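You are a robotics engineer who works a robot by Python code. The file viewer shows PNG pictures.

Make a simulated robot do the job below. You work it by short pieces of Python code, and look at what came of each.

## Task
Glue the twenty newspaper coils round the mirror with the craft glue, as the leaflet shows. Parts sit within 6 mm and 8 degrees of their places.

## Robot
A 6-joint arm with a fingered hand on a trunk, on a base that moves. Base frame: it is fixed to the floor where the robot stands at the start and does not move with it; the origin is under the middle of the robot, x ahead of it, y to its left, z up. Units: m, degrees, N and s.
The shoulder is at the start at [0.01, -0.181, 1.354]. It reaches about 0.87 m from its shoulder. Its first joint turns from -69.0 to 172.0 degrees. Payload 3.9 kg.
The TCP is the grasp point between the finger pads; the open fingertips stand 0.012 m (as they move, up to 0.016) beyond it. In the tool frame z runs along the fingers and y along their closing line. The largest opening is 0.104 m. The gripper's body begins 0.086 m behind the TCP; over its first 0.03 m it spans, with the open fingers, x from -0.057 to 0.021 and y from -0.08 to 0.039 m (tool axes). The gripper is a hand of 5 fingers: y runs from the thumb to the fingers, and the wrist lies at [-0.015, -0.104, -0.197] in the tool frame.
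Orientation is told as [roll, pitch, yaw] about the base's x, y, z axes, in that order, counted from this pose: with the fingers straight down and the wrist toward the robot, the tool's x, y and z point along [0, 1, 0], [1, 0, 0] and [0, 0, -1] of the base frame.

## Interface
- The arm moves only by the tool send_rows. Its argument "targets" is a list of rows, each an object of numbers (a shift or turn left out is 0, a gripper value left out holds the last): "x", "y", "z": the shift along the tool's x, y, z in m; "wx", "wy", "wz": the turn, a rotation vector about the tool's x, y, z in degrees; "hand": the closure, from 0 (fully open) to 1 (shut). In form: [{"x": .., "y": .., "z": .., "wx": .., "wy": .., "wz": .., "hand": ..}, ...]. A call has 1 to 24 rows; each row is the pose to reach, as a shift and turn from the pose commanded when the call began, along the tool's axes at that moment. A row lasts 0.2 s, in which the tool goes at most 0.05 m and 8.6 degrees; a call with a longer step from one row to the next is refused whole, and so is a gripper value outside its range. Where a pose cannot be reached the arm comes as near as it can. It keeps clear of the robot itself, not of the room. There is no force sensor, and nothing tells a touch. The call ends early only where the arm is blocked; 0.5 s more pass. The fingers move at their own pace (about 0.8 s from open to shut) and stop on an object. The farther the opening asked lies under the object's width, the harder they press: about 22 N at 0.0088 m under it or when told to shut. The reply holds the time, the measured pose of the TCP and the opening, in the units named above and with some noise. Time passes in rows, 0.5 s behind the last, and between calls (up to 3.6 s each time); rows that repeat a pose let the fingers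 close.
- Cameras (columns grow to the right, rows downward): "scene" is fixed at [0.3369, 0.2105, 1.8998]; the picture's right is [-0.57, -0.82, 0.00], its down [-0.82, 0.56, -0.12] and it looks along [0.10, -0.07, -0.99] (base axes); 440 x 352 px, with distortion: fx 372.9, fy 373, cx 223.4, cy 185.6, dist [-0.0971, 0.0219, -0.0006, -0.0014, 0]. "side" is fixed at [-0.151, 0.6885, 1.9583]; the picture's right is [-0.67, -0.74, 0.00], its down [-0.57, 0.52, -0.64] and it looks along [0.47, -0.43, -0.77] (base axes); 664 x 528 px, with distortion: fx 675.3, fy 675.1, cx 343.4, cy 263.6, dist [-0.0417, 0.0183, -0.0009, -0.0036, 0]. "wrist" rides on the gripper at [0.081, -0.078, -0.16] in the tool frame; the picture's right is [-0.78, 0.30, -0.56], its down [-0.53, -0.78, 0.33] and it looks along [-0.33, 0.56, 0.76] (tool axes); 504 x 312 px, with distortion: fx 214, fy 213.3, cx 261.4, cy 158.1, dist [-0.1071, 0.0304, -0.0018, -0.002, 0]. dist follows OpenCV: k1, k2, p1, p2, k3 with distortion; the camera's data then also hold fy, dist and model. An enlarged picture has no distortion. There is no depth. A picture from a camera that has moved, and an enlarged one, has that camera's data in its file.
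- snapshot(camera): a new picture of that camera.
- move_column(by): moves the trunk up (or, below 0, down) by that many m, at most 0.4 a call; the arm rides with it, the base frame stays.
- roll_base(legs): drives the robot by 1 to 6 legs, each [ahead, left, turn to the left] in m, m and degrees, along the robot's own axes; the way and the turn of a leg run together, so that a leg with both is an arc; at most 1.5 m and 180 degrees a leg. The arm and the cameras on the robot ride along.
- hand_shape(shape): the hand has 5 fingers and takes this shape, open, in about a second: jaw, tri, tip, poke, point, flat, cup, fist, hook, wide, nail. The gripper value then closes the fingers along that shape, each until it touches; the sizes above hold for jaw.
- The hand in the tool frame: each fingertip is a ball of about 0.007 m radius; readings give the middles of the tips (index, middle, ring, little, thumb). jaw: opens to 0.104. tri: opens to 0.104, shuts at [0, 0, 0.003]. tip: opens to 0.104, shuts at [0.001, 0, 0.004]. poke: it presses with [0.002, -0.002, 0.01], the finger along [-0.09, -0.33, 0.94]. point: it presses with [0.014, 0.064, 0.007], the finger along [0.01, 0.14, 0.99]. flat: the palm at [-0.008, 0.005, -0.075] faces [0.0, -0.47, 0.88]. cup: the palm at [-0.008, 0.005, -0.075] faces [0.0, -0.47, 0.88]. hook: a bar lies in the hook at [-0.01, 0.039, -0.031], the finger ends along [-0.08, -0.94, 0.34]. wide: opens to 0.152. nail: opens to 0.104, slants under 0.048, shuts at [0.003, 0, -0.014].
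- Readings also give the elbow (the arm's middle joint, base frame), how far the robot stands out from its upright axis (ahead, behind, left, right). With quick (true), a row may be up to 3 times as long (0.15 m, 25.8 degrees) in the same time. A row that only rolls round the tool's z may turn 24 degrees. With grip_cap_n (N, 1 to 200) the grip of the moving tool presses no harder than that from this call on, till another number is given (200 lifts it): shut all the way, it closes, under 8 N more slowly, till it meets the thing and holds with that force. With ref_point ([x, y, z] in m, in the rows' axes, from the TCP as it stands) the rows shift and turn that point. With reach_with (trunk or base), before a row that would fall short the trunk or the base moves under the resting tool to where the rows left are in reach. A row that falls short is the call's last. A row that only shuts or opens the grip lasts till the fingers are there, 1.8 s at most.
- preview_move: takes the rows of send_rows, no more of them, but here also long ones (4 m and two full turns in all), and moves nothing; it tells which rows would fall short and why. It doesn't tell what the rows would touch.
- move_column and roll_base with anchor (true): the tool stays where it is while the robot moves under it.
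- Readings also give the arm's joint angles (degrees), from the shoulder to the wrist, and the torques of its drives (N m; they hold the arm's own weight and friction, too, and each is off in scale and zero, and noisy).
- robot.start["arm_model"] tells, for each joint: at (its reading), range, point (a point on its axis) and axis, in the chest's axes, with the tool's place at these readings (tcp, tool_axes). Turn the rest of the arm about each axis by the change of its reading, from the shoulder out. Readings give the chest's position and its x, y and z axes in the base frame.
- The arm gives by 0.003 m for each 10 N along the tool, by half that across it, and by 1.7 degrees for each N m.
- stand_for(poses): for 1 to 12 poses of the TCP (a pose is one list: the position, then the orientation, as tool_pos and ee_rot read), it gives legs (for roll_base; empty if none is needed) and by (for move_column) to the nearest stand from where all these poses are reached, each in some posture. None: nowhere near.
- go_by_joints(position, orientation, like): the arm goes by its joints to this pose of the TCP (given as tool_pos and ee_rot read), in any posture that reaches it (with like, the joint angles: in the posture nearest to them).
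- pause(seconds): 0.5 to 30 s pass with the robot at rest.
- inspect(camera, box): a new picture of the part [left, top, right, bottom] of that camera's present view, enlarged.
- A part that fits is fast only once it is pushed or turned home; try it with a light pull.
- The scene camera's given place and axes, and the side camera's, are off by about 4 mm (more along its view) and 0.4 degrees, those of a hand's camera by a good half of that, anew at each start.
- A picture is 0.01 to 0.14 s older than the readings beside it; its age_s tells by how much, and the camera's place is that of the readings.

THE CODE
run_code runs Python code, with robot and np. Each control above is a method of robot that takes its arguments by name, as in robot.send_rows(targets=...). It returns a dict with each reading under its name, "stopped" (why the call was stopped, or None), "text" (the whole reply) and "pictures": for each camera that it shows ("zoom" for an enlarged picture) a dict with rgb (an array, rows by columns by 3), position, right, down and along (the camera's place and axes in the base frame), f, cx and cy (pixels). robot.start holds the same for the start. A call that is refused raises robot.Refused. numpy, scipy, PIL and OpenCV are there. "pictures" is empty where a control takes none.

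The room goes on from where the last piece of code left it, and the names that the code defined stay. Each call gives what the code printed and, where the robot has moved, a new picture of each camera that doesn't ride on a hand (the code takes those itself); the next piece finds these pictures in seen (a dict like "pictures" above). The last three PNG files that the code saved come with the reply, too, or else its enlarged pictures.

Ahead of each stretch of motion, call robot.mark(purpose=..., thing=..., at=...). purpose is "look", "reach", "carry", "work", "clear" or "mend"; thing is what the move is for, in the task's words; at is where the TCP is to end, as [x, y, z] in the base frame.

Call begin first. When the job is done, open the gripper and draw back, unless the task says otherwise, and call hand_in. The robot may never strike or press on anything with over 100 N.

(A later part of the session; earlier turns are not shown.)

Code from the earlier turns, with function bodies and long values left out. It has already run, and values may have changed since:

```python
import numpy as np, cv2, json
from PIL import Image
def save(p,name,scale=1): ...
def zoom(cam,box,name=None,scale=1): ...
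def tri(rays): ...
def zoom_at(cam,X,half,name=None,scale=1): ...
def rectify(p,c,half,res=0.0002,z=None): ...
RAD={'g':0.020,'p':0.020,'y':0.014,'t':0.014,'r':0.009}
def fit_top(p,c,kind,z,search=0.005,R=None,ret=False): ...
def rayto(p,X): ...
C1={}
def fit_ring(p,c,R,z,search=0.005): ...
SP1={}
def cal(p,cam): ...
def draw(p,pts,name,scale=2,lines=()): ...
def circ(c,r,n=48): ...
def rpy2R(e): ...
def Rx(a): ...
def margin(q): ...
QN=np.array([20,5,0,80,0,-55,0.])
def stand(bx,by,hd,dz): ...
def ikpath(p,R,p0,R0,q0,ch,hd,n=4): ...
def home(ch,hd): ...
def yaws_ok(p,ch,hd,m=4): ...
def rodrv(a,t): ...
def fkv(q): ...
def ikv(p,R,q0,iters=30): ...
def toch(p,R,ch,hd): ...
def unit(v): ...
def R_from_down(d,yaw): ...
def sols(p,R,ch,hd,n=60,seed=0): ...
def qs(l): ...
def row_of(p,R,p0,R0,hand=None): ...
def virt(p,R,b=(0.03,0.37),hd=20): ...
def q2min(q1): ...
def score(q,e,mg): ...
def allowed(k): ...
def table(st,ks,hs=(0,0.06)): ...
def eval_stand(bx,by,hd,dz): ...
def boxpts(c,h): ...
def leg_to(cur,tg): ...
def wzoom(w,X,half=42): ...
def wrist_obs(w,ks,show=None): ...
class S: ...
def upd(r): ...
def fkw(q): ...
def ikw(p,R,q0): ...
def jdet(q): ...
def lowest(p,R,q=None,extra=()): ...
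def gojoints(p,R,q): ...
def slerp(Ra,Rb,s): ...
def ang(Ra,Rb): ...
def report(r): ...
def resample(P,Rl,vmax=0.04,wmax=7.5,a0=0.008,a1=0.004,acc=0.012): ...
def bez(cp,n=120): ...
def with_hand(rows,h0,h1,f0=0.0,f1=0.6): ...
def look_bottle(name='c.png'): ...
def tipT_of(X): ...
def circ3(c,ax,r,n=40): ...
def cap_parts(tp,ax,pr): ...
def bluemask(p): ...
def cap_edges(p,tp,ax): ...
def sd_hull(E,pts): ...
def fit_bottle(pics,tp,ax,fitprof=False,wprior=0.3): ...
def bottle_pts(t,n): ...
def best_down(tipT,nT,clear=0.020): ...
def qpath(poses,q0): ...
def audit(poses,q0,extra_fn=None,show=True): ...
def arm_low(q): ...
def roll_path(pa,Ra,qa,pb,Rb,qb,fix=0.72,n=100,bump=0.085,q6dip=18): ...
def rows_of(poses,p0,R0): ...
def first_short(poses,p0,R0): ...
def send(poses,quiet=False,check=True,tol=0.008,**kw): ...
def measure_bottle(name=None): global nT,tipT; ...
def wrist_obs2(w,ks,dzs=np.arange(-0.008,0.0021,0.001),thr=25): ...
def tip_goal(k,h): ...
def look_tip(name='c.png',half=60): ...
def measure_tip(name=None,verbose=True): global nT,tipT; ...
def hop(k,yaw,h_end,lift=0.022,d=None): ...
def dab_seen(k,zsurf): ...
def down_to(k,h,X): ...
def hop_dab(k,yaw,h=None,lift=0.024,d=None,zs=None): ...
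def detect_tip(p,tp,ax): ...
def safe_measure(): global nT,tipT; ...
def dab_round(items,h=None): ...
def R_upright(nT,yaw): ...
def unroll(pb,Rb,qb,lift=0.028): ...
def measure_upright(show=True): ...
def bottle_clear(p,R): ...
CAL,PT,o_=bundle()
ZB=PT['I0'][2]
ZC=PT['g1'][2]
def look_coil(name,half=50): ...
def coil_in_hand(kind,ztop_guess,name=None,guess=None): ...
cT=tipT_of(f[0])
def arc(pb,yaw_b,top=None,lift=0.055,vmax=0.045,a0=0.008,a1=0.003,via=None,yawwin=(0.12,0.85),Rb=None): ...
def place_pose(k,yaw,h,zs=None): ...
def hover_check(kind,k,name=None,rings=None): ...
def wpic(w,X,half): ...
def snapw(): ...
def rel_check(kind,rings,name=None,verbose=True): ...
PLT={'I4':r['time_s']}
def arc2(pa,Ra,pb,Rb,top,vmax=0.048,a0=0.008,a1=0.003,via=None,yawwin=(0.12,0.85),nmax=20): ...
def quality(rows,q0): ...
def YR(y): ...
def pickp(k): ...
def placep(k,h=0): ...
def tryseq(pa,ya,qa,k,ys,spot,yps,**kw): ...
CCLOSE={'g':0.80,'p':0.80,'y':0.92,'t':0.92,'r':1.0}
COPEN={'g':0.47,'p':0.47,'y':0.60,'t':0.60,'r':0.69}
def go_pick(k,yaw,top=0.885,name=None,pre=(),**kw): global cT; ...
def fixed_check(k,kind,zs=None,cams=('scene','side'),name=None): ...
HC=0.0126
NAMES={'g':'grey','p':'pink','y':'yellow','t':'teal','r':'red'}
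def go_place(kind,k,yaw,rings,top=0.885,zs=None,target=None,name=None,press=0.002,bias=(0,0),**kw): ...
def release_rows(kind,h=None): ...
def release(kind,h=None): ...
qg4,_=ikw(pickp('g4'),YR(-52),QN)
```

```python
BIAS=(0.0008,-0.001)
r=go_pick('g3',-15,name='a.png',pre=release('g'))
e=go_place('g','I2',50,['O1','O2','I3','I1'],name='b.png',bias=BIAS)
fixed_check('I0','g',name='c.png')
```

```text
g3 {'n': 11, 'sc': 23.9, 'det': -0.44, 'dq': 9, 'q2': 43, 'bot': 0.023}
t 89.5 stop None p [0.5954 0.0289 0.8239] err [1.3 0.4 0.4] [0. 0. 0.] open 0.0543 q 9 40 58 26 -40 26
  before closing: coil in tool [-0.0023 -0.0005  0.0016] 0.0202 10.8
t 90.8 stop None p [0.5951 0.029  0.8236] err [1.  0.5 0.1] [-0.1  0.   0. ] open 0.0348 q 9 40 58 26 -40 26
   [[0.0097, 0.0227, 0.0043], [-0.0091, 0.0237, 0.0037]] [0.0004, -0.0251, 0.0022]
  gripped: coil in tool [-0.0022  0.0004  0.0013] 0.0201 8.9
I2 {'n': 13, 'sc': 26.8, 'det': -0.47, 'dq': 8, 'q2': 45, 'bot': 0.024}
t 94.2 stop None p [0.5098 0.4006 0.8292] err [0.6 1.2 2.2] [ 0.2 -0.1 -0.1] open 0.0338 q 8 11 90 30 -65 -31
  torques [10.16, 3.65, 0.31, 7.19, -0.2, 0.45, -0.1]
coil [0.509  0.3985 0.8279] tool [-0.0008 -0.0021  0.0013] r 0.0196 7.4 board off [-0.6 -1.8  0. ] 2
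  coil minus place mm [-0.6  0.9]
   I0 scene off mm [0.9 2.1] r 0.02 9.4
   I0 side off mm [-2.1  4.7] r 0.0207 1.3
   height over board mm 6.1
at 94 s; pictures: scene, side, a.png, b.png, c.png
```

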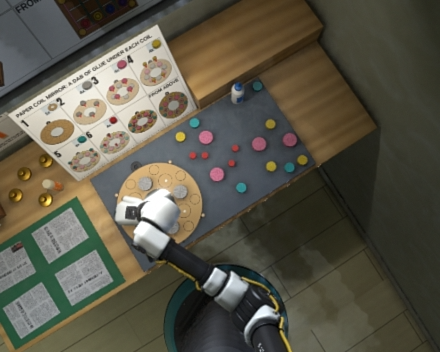

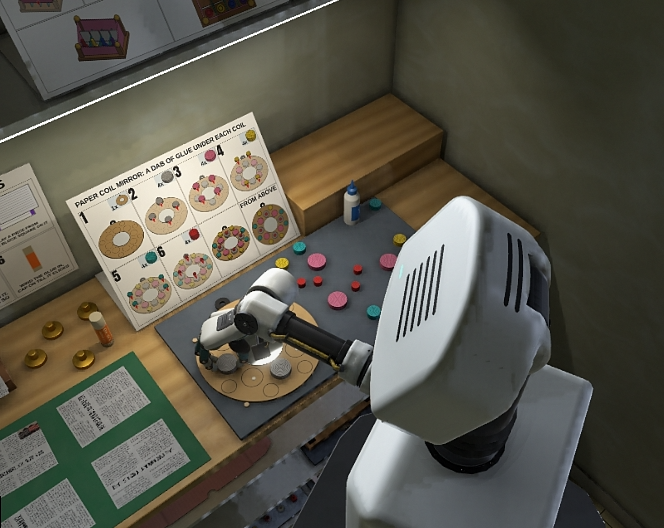

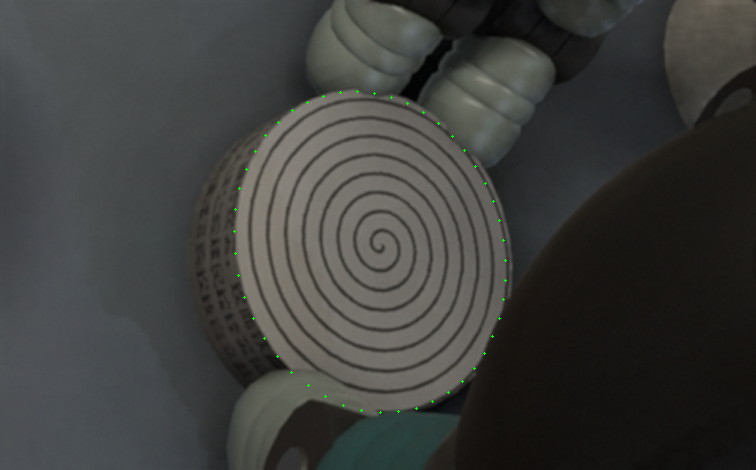

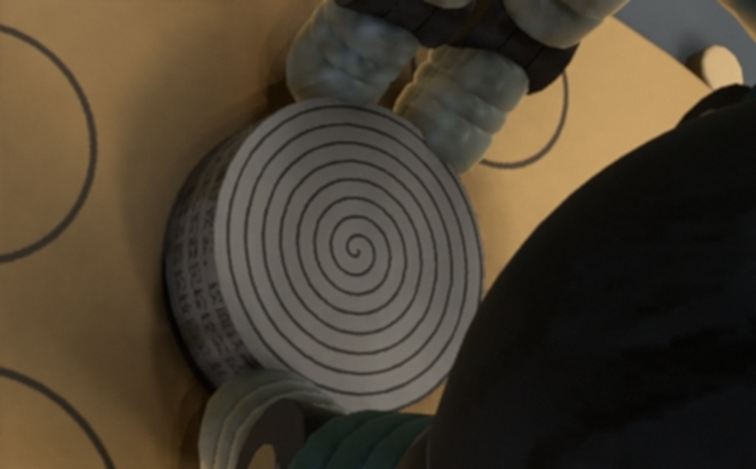

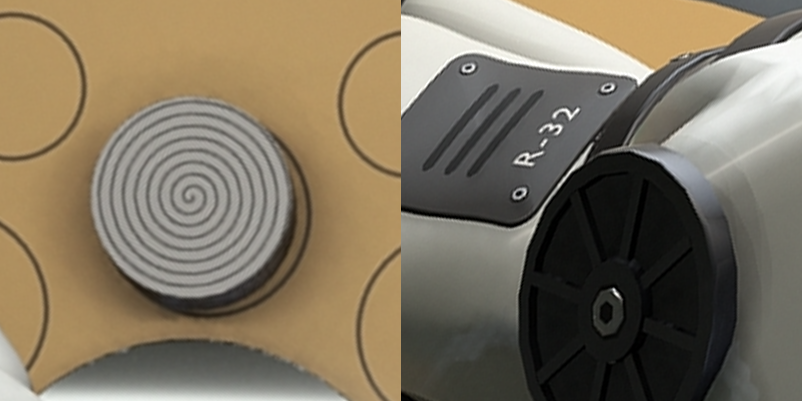

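```python
zoom_at('side',PT['I3'],30,'a.png',1.2)
PLACED={'I4':0.02,'I6':0.02,'I0':0.02,'I2':0.02}
CEN=np.mean([PT['I%d'%i] for i in range(8)],0);print(CEN)
def finger_clear(k,yaw,tips,placed):
    R=YR(yaw);out=[];mir=[]
    for t in tips:
        X=PT[k]+R@np.array([t[0],t[1],0]);mir.append(np.linalg.norm((X-CEN)[:2])-0.0475)
        out.append(min(np.linalg.norm((X-PT[j])[:2])-rr-0.007 for j,rr in placed.items() if j!=k))
    return round(min(out)*1e3,1),np.round(np.array(mir)*1e3).tolist()
tri_open=[(0.009,0.033),(-0.009,0.034),(0,-0.033)]
for k,ys in (('I3',(95,100,105,110)),('I1',(10,20,30,60,70)),('I7',(-80,-70,-60,-25,-15)),('I5',(20,30,42,55,65))):
    print(k,[(y,finger_clear(k,y,tri_open,PLACED)) for y in ys])
tryseq(S.p,50,S.q,'p1',[70,80,90],'I3',[102])
q_,_=ikw(placep('I3'),YR(102),[0,20,0,100,60,-80,-70]);print(qs([q_]))
tryseq(placep('I3'),102,q_,'p2',[20,35],'I1',[15,70])
q_,_=ikw(placep('I1'),YR(15),QN)
tryseq(placep('I1'),15,q_,'p3',[-50,-35],'I5',[42])
tryseq(placep('I1'),15,q_,'p4',[-80,-70,-60],'I7',[-75])
```

```text
[0.50706294 0.32549762 0.81508761]
I3 [(95, (np.float64(5.6), [59.0, 52.0, 4.0])), (100, (np.float64(8.2), [60.0, 54.0, 2.0])), (105, (np.float64(10.9), [60.0, 55.0, -0.0])), (110, (np.float64(13.7), [60.0, 57.0, -2.0]))]
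I1 [(10, (np.float64(8.0), [60.0, 54.0, 2.0])), (20, (np.float64(13.5), [60.0, 57.0, -2.0])), (30, (np.float64(19.3), [61.0, 59.0, -5.0])), (60, (np.float64(16.6), [57.0, 62.0, -4.0])), (70, (np.float64(10.9), [54.0, 61.0, -0.0]))]
I7 [(-80, (np.float64(8.0), [59.0, 54.0, 2.0])), (-70, (np.float64(13.5), [60.0, 56.0, -2.0])), (-60, (np.float64(19.2), [60.0, 59.0, -5.0])), (-25, (np.float64(13.7), [56.0, 61.0, -2.0])), (-15, (np.float64(8.2), [53.0, 60.0, 2.0]))]
I5 [(20, (np.float64(4.6), [-7.0, 3.0, 57.0])), (30, (np.float64(10.4), [-8.0, -2.0, 59.0])), (42, (np.float64(17.8), [-6.0, -7.0, 59.0])), (55, (np.float64(10.3), [-1.0, -9.0, 59.0])), (65, (np.float64(4.7), [4.0, -8.0, 57.0]))]
p1 70 {'n': 11, 'sc': 35.2, 'det': -0.47, 'dq': 11, 'q2': 55, 'bot': 0.171}
     -> I3 102 {'n': 10, 'sc': 22.0, 'det': -0.5, 'dq': 7, 'q2': 55, 'bot': 0.185}
p1 80 {'n': 11, 'sc': 33.6, 'det': -0.54, 'dq': 11, 'q2': 53, 'bot': 0.17}
     -> I3 102 {'n': 10, 'sc': 22.0, 'det': -0.57, 'dq': 7, 'q2': 52, 'bot': 0.177}
p1 90 {'n': 11, 'sc': 29.2, 'det': -0.6, 'dq': 12, 'q2': 50, 'bot': 0.17}
     -> I3 102 {'n': 10, 'sc': 21.9, 'det': -0.61, 'dq': 8, 'q2': 50, 'bot': 0.17}
13 18 84 55 -91 -80
p2 20 {'n': 15, 'sc': 22.8, 'det': -0.48, 'dq': 7, 'q2': 46, 'bot': 0.084}
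     -> I1 15 {'n': 11, 'sc': 29.6, 'det': -0.5, 'dq': 9, 'q2': 44, 'bot': 0.089}
     -> I1 70 {'n': 11, 'sc': 30.5, 'det': -0.5, 'dq': 6, 'q2': 45, 'bot': 0.089}
p2 35 {'n': 13, 'sc': 22.2, 'det': -0.41, 'dq': 7, 'q2': 47, 'bot': 0.088}
     -> I1 15 {'n': 11, 'sc': 25.7, 'det': -0.46, 'dq': 15, 'q2': 45, 'bot': 0.098}
     -> I1 70 {'n': 11, 'sc': 25.7, 'det': -0.46, 'dq': 8, 'q2': 45, 'bot': 0.098}
p3 -50 {'n': 14, 'sc': 30.3, 'det': -0.43, 'dq': 9, 'q2': 50, 'bot': 0.088}
     -> I5 42 {'n': 16, 'sc': 27.3, 'det': -0.23, 'dq': 12, 'q2': 58, 'bot': 0.089}
p3 -35 {'n': 13, 'sc': 28.1, 'det': -0.33, 'dq': 9, 'q2': 56, 'bot': 0.083}
     -> I5 42 {'n': 14, 'sc': 20.2, 'det': -0.17, 'dq': 14, 'q2': 63, 'bot': 0.084}
p4 -80 {'n': 17, 'sc': 30.3, 'det': -0.4, 'dq': 10, 'q2': 56, 'bot': 0.114}
     -> I7 -75 {'n': 13, 'sc': 20.2, 'det': -0.45, 'dq': 7, 'q2': 54, 'bot': 0.118}
p4 -70 {'n': 16, 'sc': 30.4, 'det': -0.33, 'dq': 10, 'q2': 59, 'bot': 0.112}
     -> I7 -75 {'n': 13, 'sc': 21.4, 'det': -0.38, 'dq': 8, 'q2': 58, 'bot': 0.116}
p4 -60 {'n': 15, 'sc': 30.4, 'det': -0.25, 'dq': 11, 'q2': 63, 'bot': 0.11}
     -> I7 -75 {'n': 13, 'sc': 22.5, 'det': -0.3, 'dq': 10, 'q2': 61, 'bot': 0.113}
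at 94 s; pictures: a.png
```

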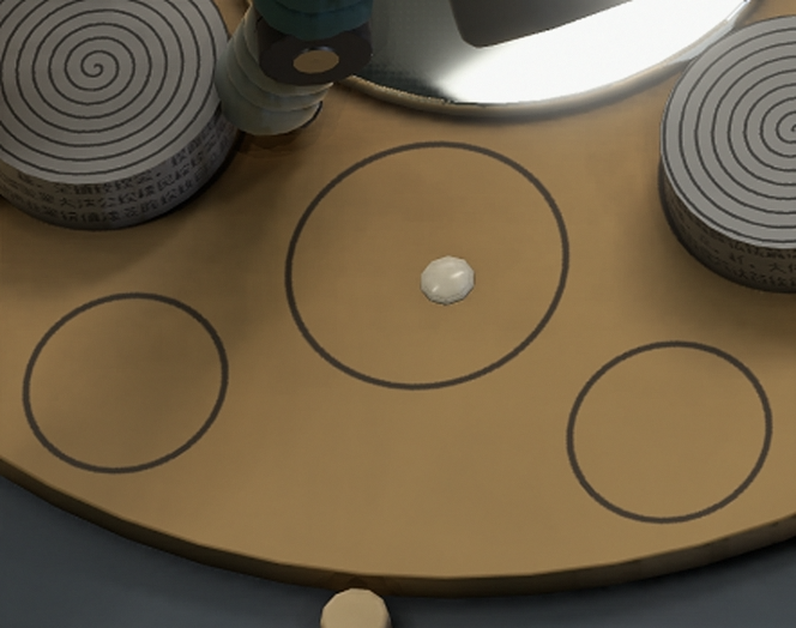

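```python
LOOSE={k:RAD[k[0]] for k in C1 if k[0]!='g'}
for k,ys in (('p1',(55,65,75)),('p2',(-40,30,40)),('p3',(-60,-50,-40)),('p4',(-80,-70))):
    print(k,[(y,float(finger_clear(k,y,[(0.009,0.035),(-0.009,0.036),(0,-0.035)],LOOSE)[0])) for y in ys])
r=go_pick('p1',66,pre=release('g'));LOOSE.pop('p1')
e=go_place('p','I3',101,['O2','O3'],name='a.png',bias=BIAS)
fixed_check('I2','g',cams=('scene',))
assert np.linalg.norm(e)<0.0045
COPEN['p']=0.50
r=go_pick('p2',38,pre=release('p',0.52));LOOSE.pop('p2')
fixed_check('I3','p',name='c.png')
e=go_place('p','I1',72,['O0','O1','O2'],name='b.png',bias=BIAS)
```

```text
p1 [(55, 18.4), (65, 12.6), (75, 7.7)]
p2 [(-40, 3.3), (30, 0.8), (40, 5.4)]
p3 [(-60, 13.5), (-50, 12.5), (-40, 13.8)]
p4 [(-80, 41.2), (-70, 35.9)]
p1 {'n': 11, 'sc': 35.3, 'det': -0.44, 'dq': 11, 'q2': 56, 'bot': 0.172}
t 98.2 stop None p [0.4843 0.1369 0.8241] err [-0.5  0.9  0.6] [ 0.2  0.  -0.1] open 0.0541 q -4 51 76 88 -59 -69
  before closing: coil in tool [-0.0007 -0.0006  0.0018] 0.02 10.2
t 99.5 stop None p [0.4843 0.137  0.8242] err [-0.5  1.   0.7] [ 0.1  0.1 -0.1] open 0.0328 q -4 51 76 88 -59 -69
   [[0.0089, 0.0237, 0.0047], [-0.0082, 0.0241, 0.0048]] [0.0001, -0.0263, 0.0031]
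  gripped: coil in tool [-0.0008 -0.0006  0.0019] 0.0199 8.7
I3 {'n': 10, 'sc': 22.3, 'det': -0.46, 'dq': 8, 'q2': 56, 'bot': 0.189}
t 102.3 stop None p [0.4567 0.3797 0.8299] err [-0.4  0.3  2.3] [ 0.1 -0.1 -0.1] open 0.0326 q 12 18 85 54 -90 -78
  torques [10.48, 4.73, 0.21, 7.26, -0.1, 0.18, -0.12]
coil [0.456  0.3794 0.828 ] tool [ 0.0007 -0.0001  0.0019] r 0.0201 8.0 board off [-1.  -0.9  0. ] 1
  coil minus place mm [-0.1  0.3]
   I2 scene off mm [5.4 8.9] r 0.0208 1.9
p2 {'n': 13, 'sc': 19.5, 'det': -0.37, 'dq': 8, 'q2': 47, 'bot': 0.087}
t 106.8 stop None p [0.5966 0.0993 0.8231] err [ 1.9 -0.4 -0.4] [-0.1  0.   0. ] open 0.051 q 21 42 48 70 -54 -56
  before closing: coil in tool [ 0.0011 -0.0009  0.0008] 0.0201 12.4
t 108.2 stop None p [0.5965 0.0989 0.8232] err [ 1.8 -0.8 -0.3] [-0.1  0.   0. ] open 0.0324 q 21 42 48 70 -54 -56
   [[0.009, 0.0239, 0.0043], [-0.0098, 0.0217, 0.0035]] [0.0007, -0.0265, 0.0025]
  gripped: coil in tool [ 0.001  -0.0006  0.0009] 0.0201 9.8
   I3 scene off mm [-1.1  0. ] r 0.0199 12.8
   I3 side off mm [-0.8  0. ] r 0.0199 12.3
   height over board mm 12.9
I1 {'n': 11, 'sc': 25.1, 'det': -0.46, 'dq': 8, 'q2': 46, 'bot': 0.1}
t 111.1 stop None p [0.5646 0.3747 0.8272] err [ 1.2 -0.1  0.6] [0.2 0.2 0.1] open 0.0319 q 24 18 67 48 -72 -62
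  torques [14.37, 5.47, 0.17, 7.06, -0.02, 0.4, -0.15]
coil [0.5639 0.3747 0.8263] tool [ 0.0007 -0.0002  0.0009] r 0.0202 5.6 board off [-1.5 -0.9  0. ] 2
  coil minus place mm [3.9 0.1]
at 111 s; pictures: scene, side, a.png, c.png, b.png
```

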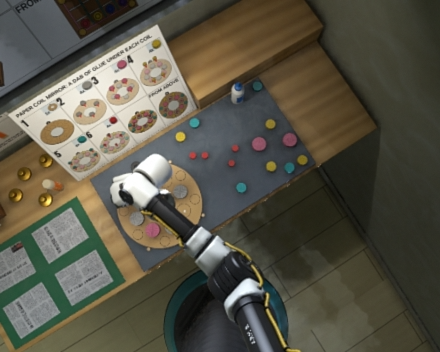

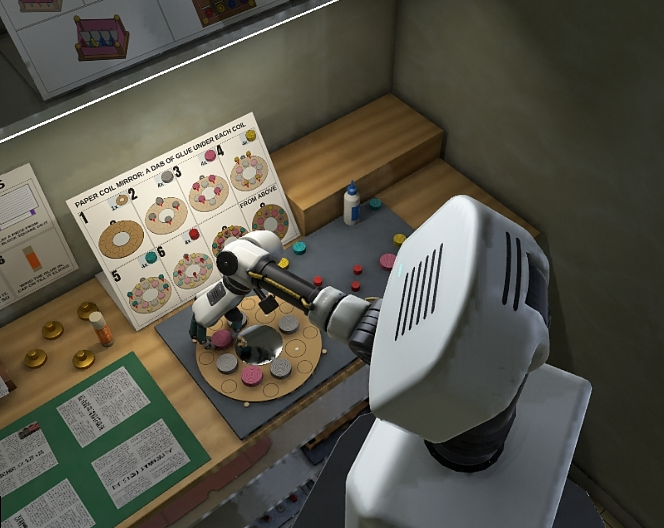

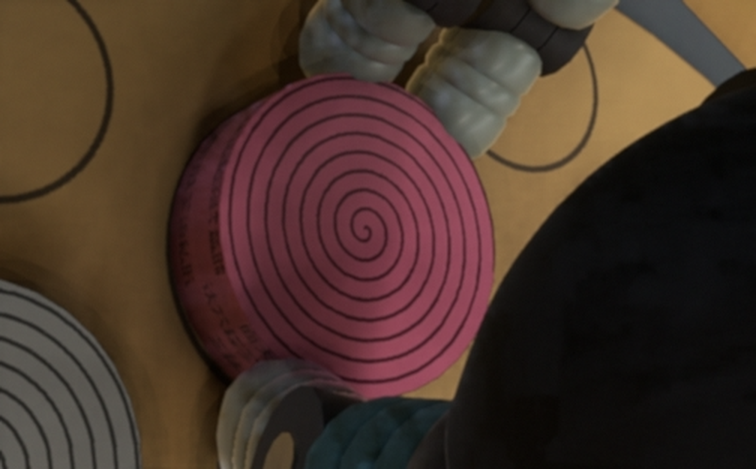

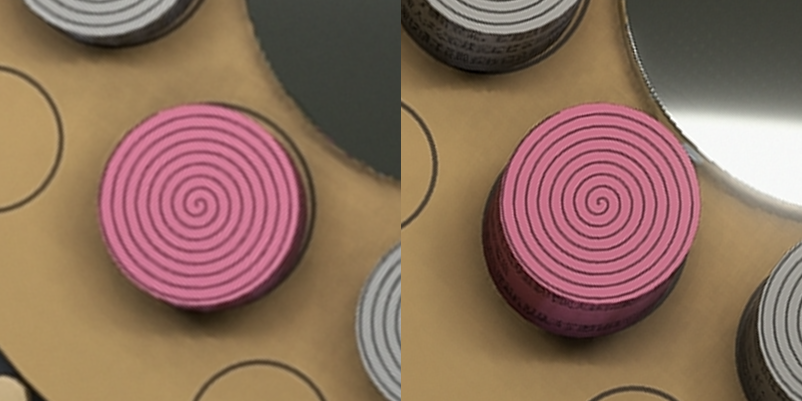

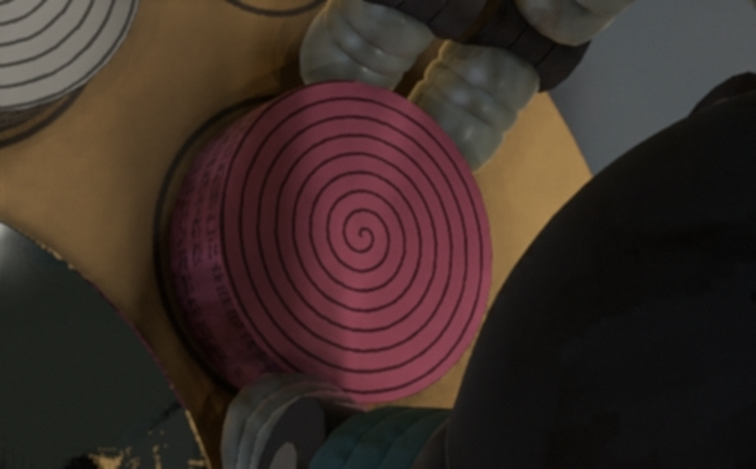

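```python
robot.mark(purpose='work',thing='pink coil onto its dab',at=S.seat.round(4).tolist())
pn=S.p+[-0.0015,0,-0.002]
r=send([(S.p+[-0.0015,0,0],S.R),(pn,S.R),(pn,S.R)],check=False);print(r['joint torques'])
c,off,pz=rel_check('p',['O0','O1','O2'],'a.png');print((c-off-PT['I1'])*1e3)
```

```text
t 111.9 stop None p [0.5643 0.3748 0.8269] err [ 2.4 -0.   2.3] [ 0.2 -0.1 -0.1] open 0.0319 q 24 18 67 48 -72 -62
[11.68, 5.12, 0.29, 6.04, -0.11, -0.07, -0.13]
coil [0.5645 0.375  0.826 ] tool [-0.0001  0.0002  0.0009] r 0.0201 5.8 board off [-0.8 -0.9  0. ] 2
[ 3.79002211  0.42311556 10.87040526]
at 112 s; pictures: scene, side, a.png
```

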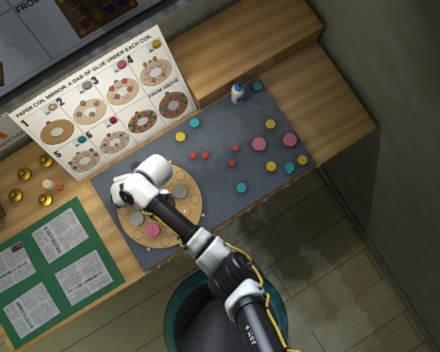

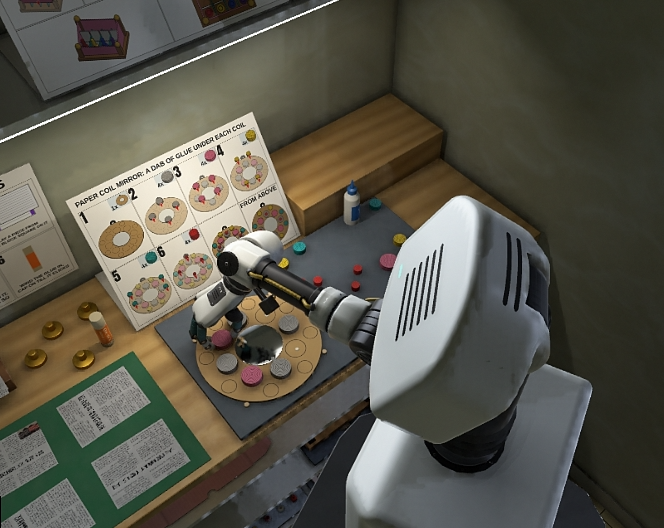

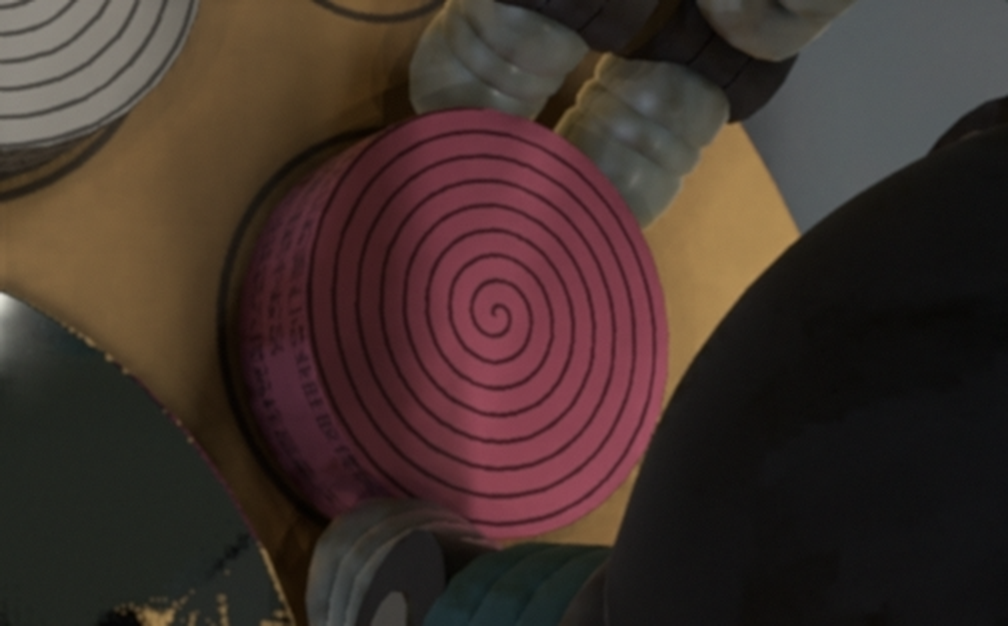

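```python
S.p=S.p  # commanded pose kept
pre=release('p',0.52);pre=[(p+[0.0012,0,-0.001],R,h) for p,R,h in pre]
TILT=-2.5
def YR(y): return rpy2R([0,0,y])@Rx(TILT)
HG=0.0144;COPEN['p']=0.47;BIAS=(0.0,-0.0008)
r=go_pick('p3',-50,pre=pre,name='a.png');LOOSE.pop('p3')
fixed_check('I1','p');fixed_check('I2','g')
e=go_place('p','I5',42,['O4','O3','O5'],name='b.png',bias=BIAS)
```

```text
p3 {'n': 20, 'sc': 33.6, 'det': -0.36, 'dq': 12, 'q2': 52, 'bot': 0.089}
t 117.5 stop None p [ 0.4881 -0.0172  0.8241] err [-0.5  0.9  0. ] [ 0.4 -0.   0.1] open 0.0535 q -15 45 79 4 -55 85
  before closing: coil in tool [ 0.0001 -0.0004  0.0018] 0.0201 12.1
t 119.6 stop None p [ 0.4896 -0.0187  0.8239] err [ 1.  -0.6 -0.2] [ 0.3 -0.1  0.1] open 0.0322 q -15 45 78 4 -55 85
   [[0.0089, 0.0226, 0.0036], [-0.0086, 0.0236, 0.004]] [-0.0003, -0.0263, 0.0032]
  gripped: coil in tool [ 0.0002 -0.0036  0.0015] 0.0199 10.3
   I1 scene off mm [-0.3 -2.9] r 0.02 12.3
   I1 side off mm [ 0.  -3.2] r 0.02 11.8
   height over board mm 13.2
   I2 scene off mm [-2.5 -0.9] r 0.0197 10.9
   I2 side off mm [-2.4 -1. ] r 0.0195 11.0
   height over board mm 12.8
I5 {'n': 16, 'sc': 25.1, 'det': -0.22, 'dq': 13, 'q2': 57, 'bot': 0.09}
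t 123.6 stop None p [0.4567 0.2772 0.8299] err [1.3 0.1 2.6] [-0.1 -0.1 -0.1] open 0.0319 q -14 32 104 41 -49 -17
  torques [5.12, 8.56, 0.11, 5.52, -0.53, 0.41, -0.21]
coil [0.4556 0.2769 0.8282] tool [ 0.0005 -0.0011  0.0016] r 0.0199 8.6 board off [-1.8 -1.5  0. ] 2
  coil minus place mm [4.7 2.7]
at 124 s; pictures: scene, side, a.png, b.png
```

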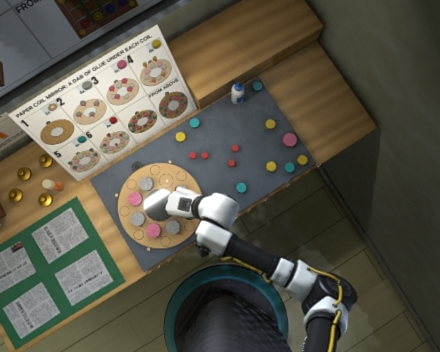

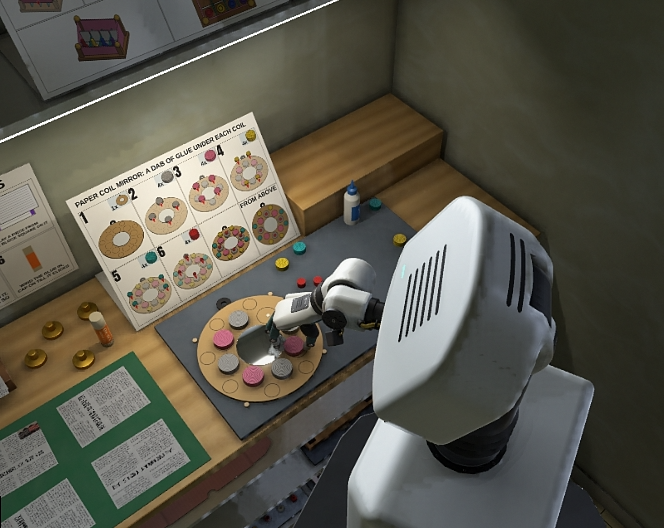

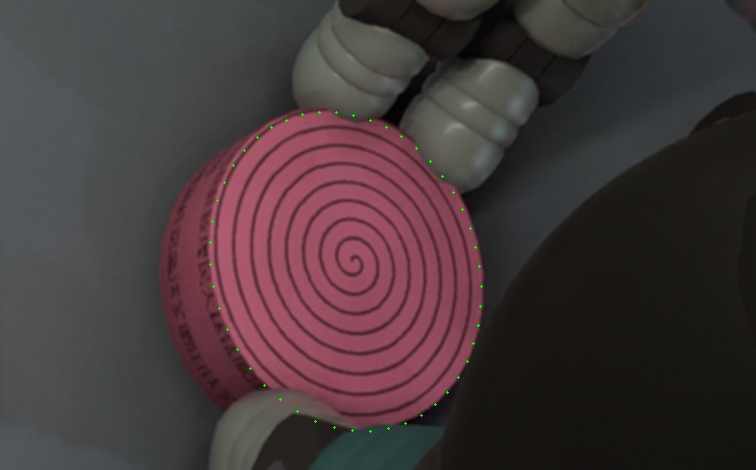

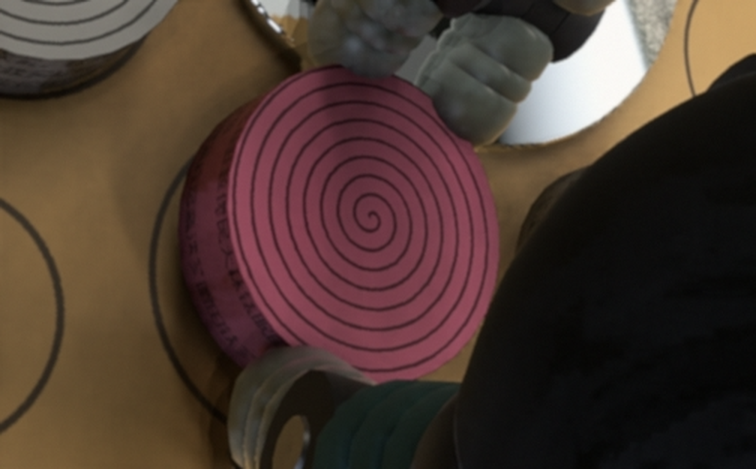

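```python
PT0={k:v.copy() for k,v in PT.items()}
def board_pose(ks,cams=('scene','side'),verbose=True,apply=True):
    global CEN
    A=[];B=[]
    for k in ks:
        for cam in cams:
            p=cal(zoom_at(cam,PT[k],36 if cam=='scene' else 55),cam);Rr=0.0205 if k[0]=='I' else 0.0145
            f=fit_ring(p,PT[k],Rr,ZB,0.005)
            if f[2]>85 and abs(f[1]-Rr)<0.0004:
                A.append(PT0[k][:2]);B.append(f[0][:2])
                if verbose: print(k,cam,((f[0]-PT0[k])[:2]*1e3).round(1),round(f[2]),end=' | ')
    A=np.array(A);B=np.array(B);ca,cb=A.mean(0),B.mean(0);a=A-ca;b=B-cb
    th=np.arctan2((a[:,0]*b[:,1]-a[:,1]*b[:,0]).sum(),(a*b).sum());R2=np.array([[np.cos(th),-np.sin(th)],[np.sin(th),np.cos(th)]])
    T=lambda x:(x-ca)@R2.T+cb
    c0=np.mean([PT0['I%d'%i] for i in range(8)],0)[:2]
    print('\nboard shift mm',((T(c0)-c0)*1e3).round(1),'turn',round(np.degrees(th),2),'n',len(A),'res',round(np.abs(T(A)-B).max()*1e3,1))
    if apply:
        for k in SP1: PT[k]=np.array([*T(PT0[k][:2]),ZB])
        CEN=np.array([*T(c0),ZB])
board_pose(['O0','O1','O2','O3','O4','O7','I7'])
for k,kd in (('I0','g'),('I1','p'),('I2','g'),('I3','p'),('I4','g')): fixed_check(k,kd,cams=('side',))
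c,off,pz=rel_check('p',['O4','O3','O5'],'a.png');print((c-off-PT['I5'])*1e3)
zoom('side',[185,285,335,410],'b.png',1.6);
```

```text
O0 scene [-1.6 -1.9] 100 | O0 side [-1.5 -2. ] 100 | O1 scene [-1.5 -2. ] 100 | O1 side [-1.5 -2. ] 100 | O2 scene [-1.6 -1.8] 100 | O2 side [-1.8 -1.8] 100 | O3 scene [-1.7 -1.9] 100 | O3 side [-1.8 -1.9] 100 | O4 side [-1.9 -1.7] 97 | O7 scene [-1.7 -2. ] 100 | O7 side [-1.5 -2. ] 100 | I7 scene [-2.  -1.7] 100 | 
board shift mm [-1.7 -1.9] turn -0.05 n 12 res 0.3
   I0 side off mm [-0.2  2.1] r 0.0194 10.9
   I1 side off mm [ 1.7 -1.3] r 0.02 11.8
   I2 side off mm [-0.7  0.9] r 0.0195 11.0
   I3 side off mm [-1.   0.2] r 0.0199 12.1
   I4 side off mm [-1.4  0.4] r 0.0198 10.1
coil [0.4556 0.2769 0.8282] tool [ 0.0005 -0.0011  0.0016] r 0.0199 8.7 board off [-0.1  0.3  0. ] 2
[ 4.72989548  2.74803093 13.15883707]
at 124 s; pictures: a.png, b.png
```

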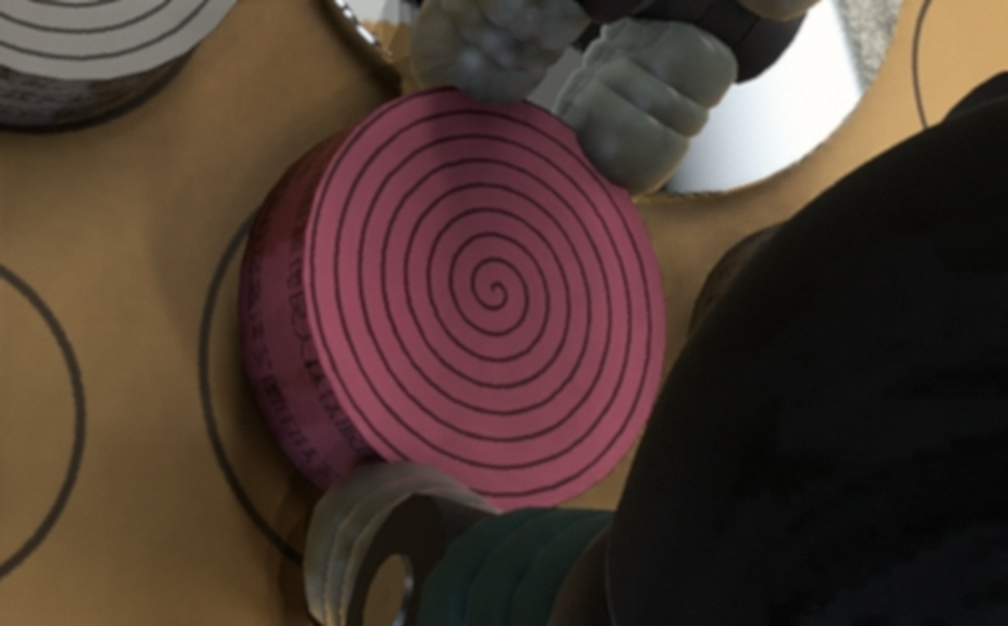

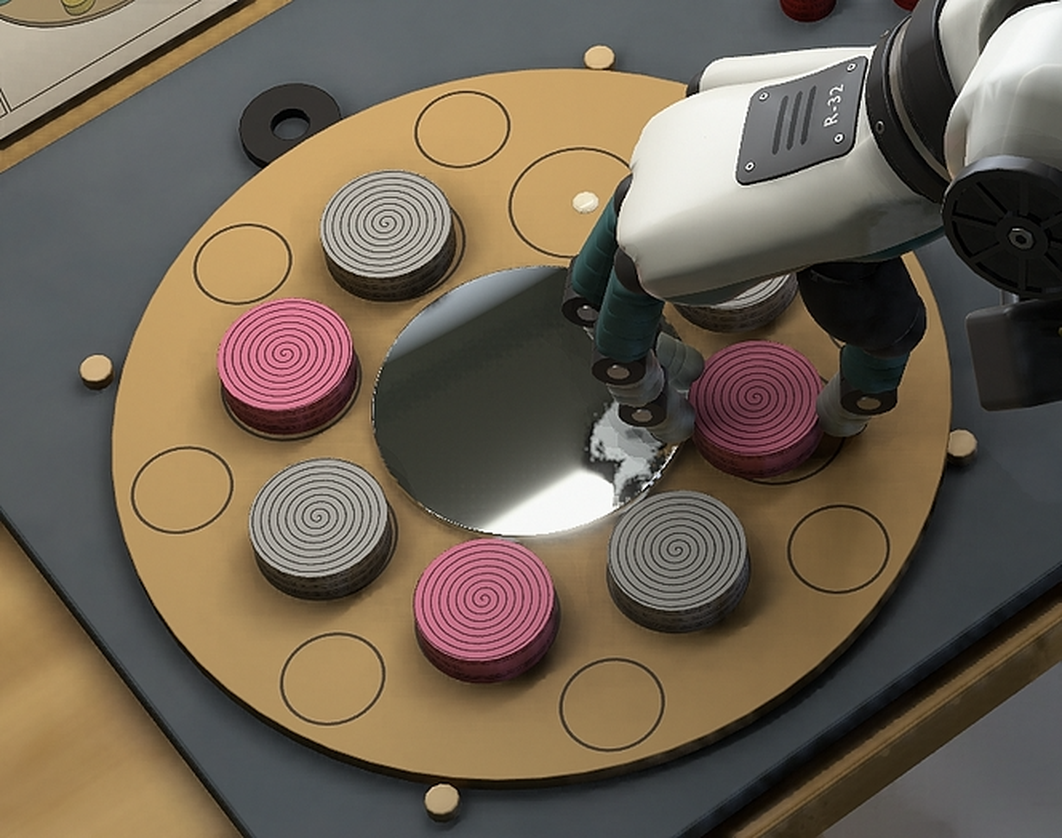

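```python
robot.mark(purpose='mend',thing='pink coil, 5 mm off its circle',at=(S.seat+[-0.0046,-0.0027,0]).round(4).tolist())
ref=zoom('side',[255,320,335,384])
p_=np.array([S.p[0],S.p[1],S.seat[2]+0.0035])
r=send([(p_-[0,0,0.003],S.R),(p_,S.R)],check=False);print(r['joint torques'])
c,off,pz=rel_check('p',['O4','O3','O5'],'a.png');print((c-off-PT['I5'])*1e3)
now=zoom('side',[255,320,335,384])
Image.fromarray(np.hstack([ref['rgb'],now['rgb']]).astype(np.uint8)).save('b.png')
board_pose(['O2','O3','O4'],cams=('side',),apply=False)
```

```text
t 124.3 stop None p [0.4545 0.277  0.8331] err [-0.9 -0.1  0.3] [ 0.   0.1 -0.3] open 0.0318 q -14 32 104 41 -50 -16
[5.9, 8.87, 0.24, 7.83, -0.77, 0.65, -0.07]
coil [0.4556 0.2757 0.8315] tool [-0.0017 -0.0001  0.0016] r 0.0199 7.9 board off [ 0.3 -0.6  0. ] 2
[ 4.23511182  2.430672   16.36546358]
O2 side [-1.6 -1.8] 100 | O3 side [-1.7 -1.9] 100 | O4 side [-1.8 -1.9] 97 | 
board shift mm [-1.8 -2. ] turn -0.06 n 3 res 0.1
at 124 s; pictures: scene, side, a.png, b.png
```

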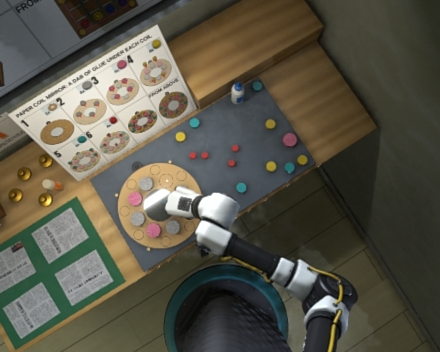

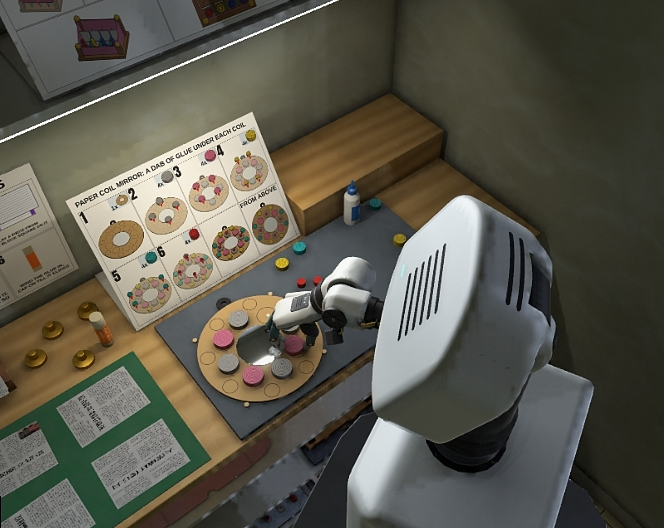

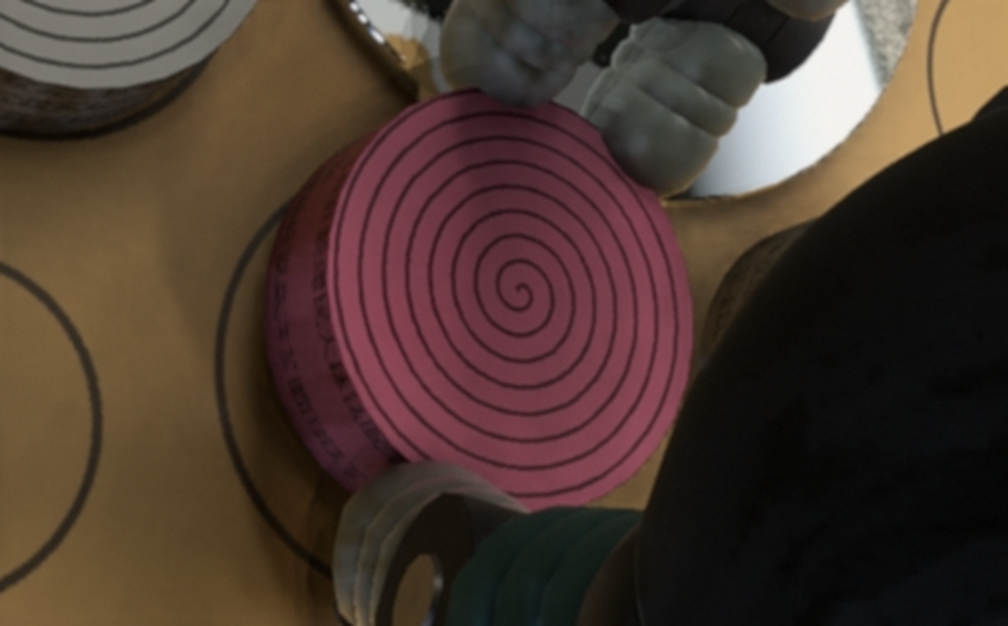

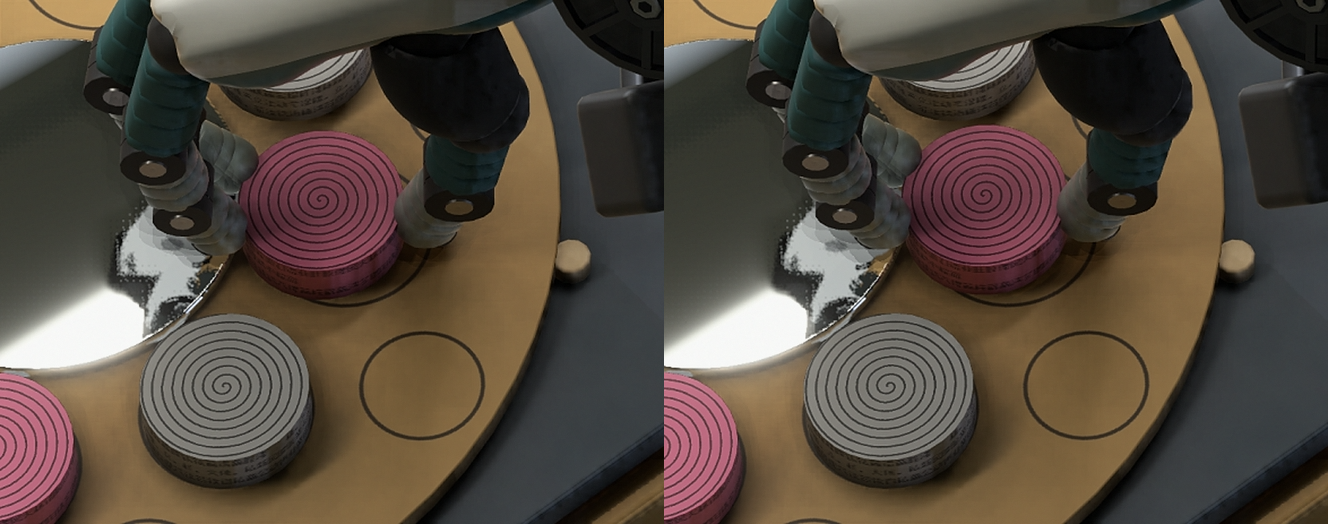

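```python
d=np.array([-0.0044,-0.0025,0]);S.seat=S.seat+d
p_=S.p+d
r=send([(p_,S.R),(p_-[0,0,0.001],S.R),(S.seat,S.R),(S.seat-[0,0,0.002],S.R),(S.seat-[0,0,0.002],S.R),(S.seat-[0,0,0.002],S.R)],check=False);print(r['joint torques']);PLT['I5']=r['time_s']
c,off,pz=rel_check('p',['O4','O3','O5'],'a.png');print((c-off-PT['I5'])*1e3)
fixed_check('I5','p',cams=('side',),name='b.png')
```

```text
t 125.5 stop None p [0.4514 0.2726 0.8307] err [ 0.4 -2.   3.4] [-0.   0.  -0.2] open 0.0318 q -15 32 104 41 -49 -16
[4.85, 7.75, 0.13, 6.22, -0.43, 0.37, -0.1]
coil [0.4499 0.2735 0.829 ] tool [ 0.0017 -0.0006  0.0016] r 0.0197 8.4 board off [-1.  -0.2  0. ] 2
[-0.0836826  -0.18588649 13.95910857]
   I5 side off mm [ 0.8 -0.5] r 0.0197 7.0
at 126 s; pictures: scene, side, a.png, b.png
```

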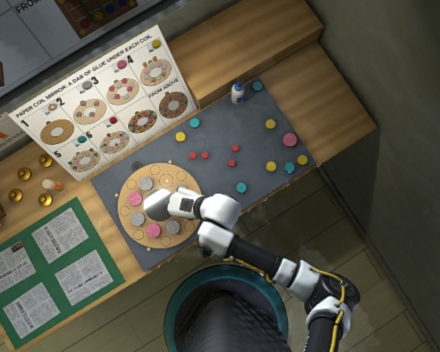

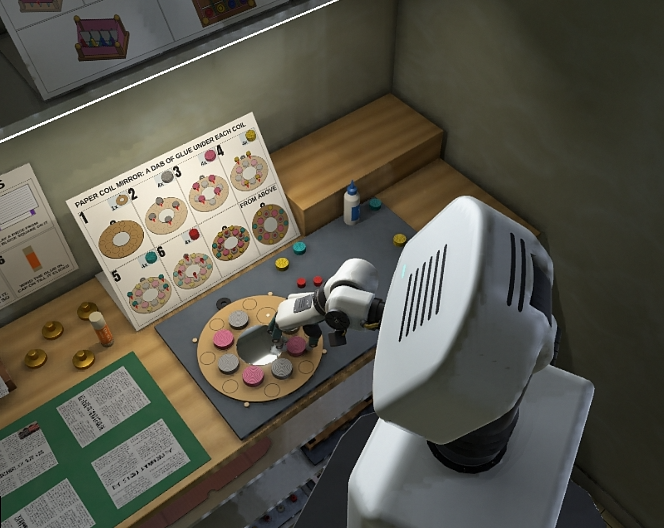

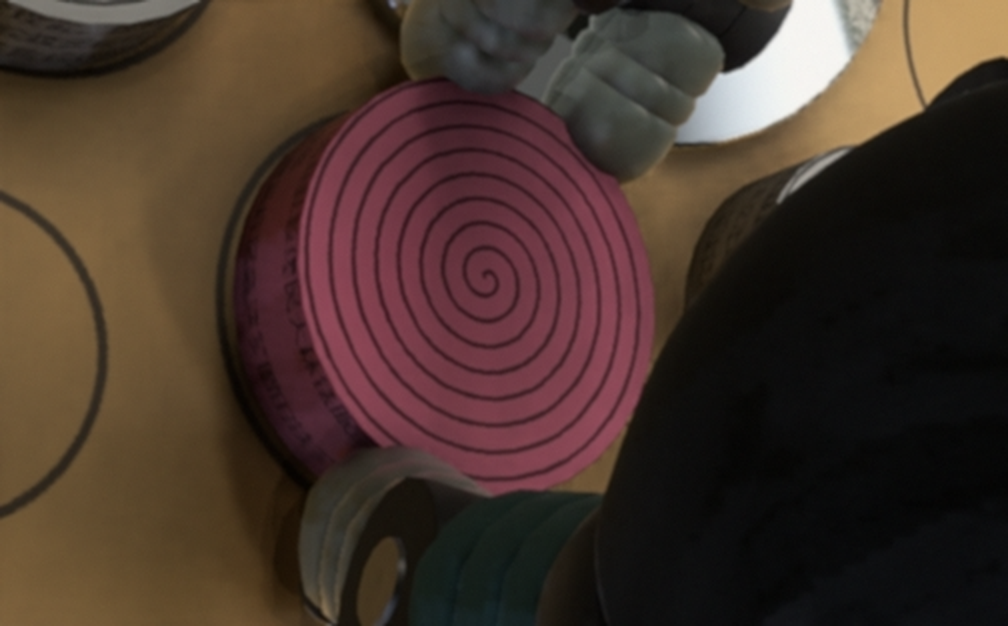

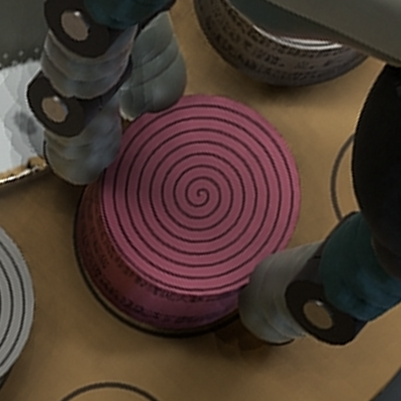

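```python
def go_hover(kind,k,yaw,top=0.885,zs=None,target=None,h=0.005,**kw):
    zs=ZB if zs is None else zs;tg=PT[k] if target is None else target
    Rb=YR(yaw);c0=np.array([cT[0]*0.7,np.clip(cT[1],-0.002,0.0005),cT[2]]);ps_=np.array([tg[0],tg[1]-0.0005,zs+HC])-Rb@c0
    rows=arc2(S.p,S.R,ps_+[0,0,h],Rb,top,nmax=22,a1=0.004,**kw);qq,_=quality(rows,S.q);print(k,qq)
    assert qq['sc']>3 and qq['bot']>0.006
    robot.mark(purpose='carry',thing=NAMES[kind]+' coil',at=ps_.round(4).tolist())
    r=send(rows);S.seat=ps_;return r
def press_down(kind,k,rings,name=None,target=None,press=0.002,maxd=0.006):
    tg=PT[k] if target is None else target
    c,off,pz=rel_check(kind,rings,None)
    d=(tg+off-c)*[1,1,0];print('  correction mm',(d[:2]*1e3).round(1))
    if name: save(pz,name,1.5)
    assert np.linalg.norm(d)<maxd
    if np.linalg.norm(d)<0.001: d*=0
    S.seat=S.seat+d;p_=S.p+d
    r=send([(p_-[0,0,0.0015],S.R),(S.seat+[0,0,0.0005],S.R),(S.seat-[0,0,press],S.R),(S.seat-[0,0,press],S.R),(S.seat-[0,0,press],S.R)],check=False);print('  torques',r['joint torques'])
    PLT[k if kind!='r' else 'r'+k]=r['time_s']
    c,off,pz=rel_check(kind,rings,None,False);e=(c-off-tg)[:2];print('  coil minus place mm',(e*1e3).round(1))
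    if name: save(pz,name,1.5)
    return e
pre=release('p',0.52)
TILT=0;HG=0.0138
r=go_pick('p4',-75,pre=pre,name='a.png');LOOSE.pop('p4')
board_pose(['O0','O1','O2','O3','O4','O7','O6'],cams=('scene',),verbose=False)
fixed_check('I5','p',name='c.png')
r=go_hover('p','I7',-76)
e=press_down('p','I7',['O7','O0','O6'],'b.png')
```

```text
p4 {'n': 19, 'sc': 22.4, 'det': -0.13, 'dq': 13, 'q2': 67, 'bot': 0.133}
t 130.9 stop None p [ 0.4472 -0.1017  0.8233] err [ 0.6 -0.3 -0.2] [0.2 0.1 0. ] open 0.0542 q -16 50 71 14 -63 100
  before closing: coil in tool [-0.0003 -0.0019  0.001 ] 0.0199 11.7
t 132.3 stop None p [ 0.447  -0.1015  0.8234] err [ 0.4 -0.1 -0.1] [0.2 0.1 0. ] open 0.0315 q -16 50 71 14 -63 100
   [[0.0088, 0.0232, 0.0033], [-0.0091, 0.0233, 0.0033]] [0.0006, -0.0259, 0.0029]
  gripped: coil in tool [-0.0005 -0.0017  0.0011] 0.0198 10.2

board shift mm [-1.7 -2. ] turn -0.06 n 7 res 0.4
   I5 scene off mm [0.7 0.2] r 0.0199 13.3
   I5 side off mm [1.  0.1] r 0.0199 12.5
   height over board mm 13.0
I7 {'n': 13, 'sc': 20.1, 'det': -0.41, 'dq': 7, 'q2': 56, 'bot': 0.117}
t 135.4 stop None p [0.5577 0.2678 0.8342] err [1.8 0.8 0.4] [ 0.3 -0.  -0. ] open 0.0313 q 24 6 59 -31 -87 98
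coil [0.556  0.268  0.8331] tool [-0.0016 -0.0006  0.0011] r 0.0205 7.3 board off [-0.3  0.1  0. ] 2
  correction mm [-1.2  1.2]
t 136.6 stop None p [0.555  0.2685 0.8284] err [0.3 0.3 1.6] [ 0.2 -0.1 -0.1] open 0.0313 q 24 6 57 -31 -86 99
  torques [13.61, 2.59, 0.19, 6.84, -0.86, -0.04, -0.08]
  coil minus place mm [0.6 0. ]
at 137 s; pictures: scene, side, a.png, c.png, b.png
```

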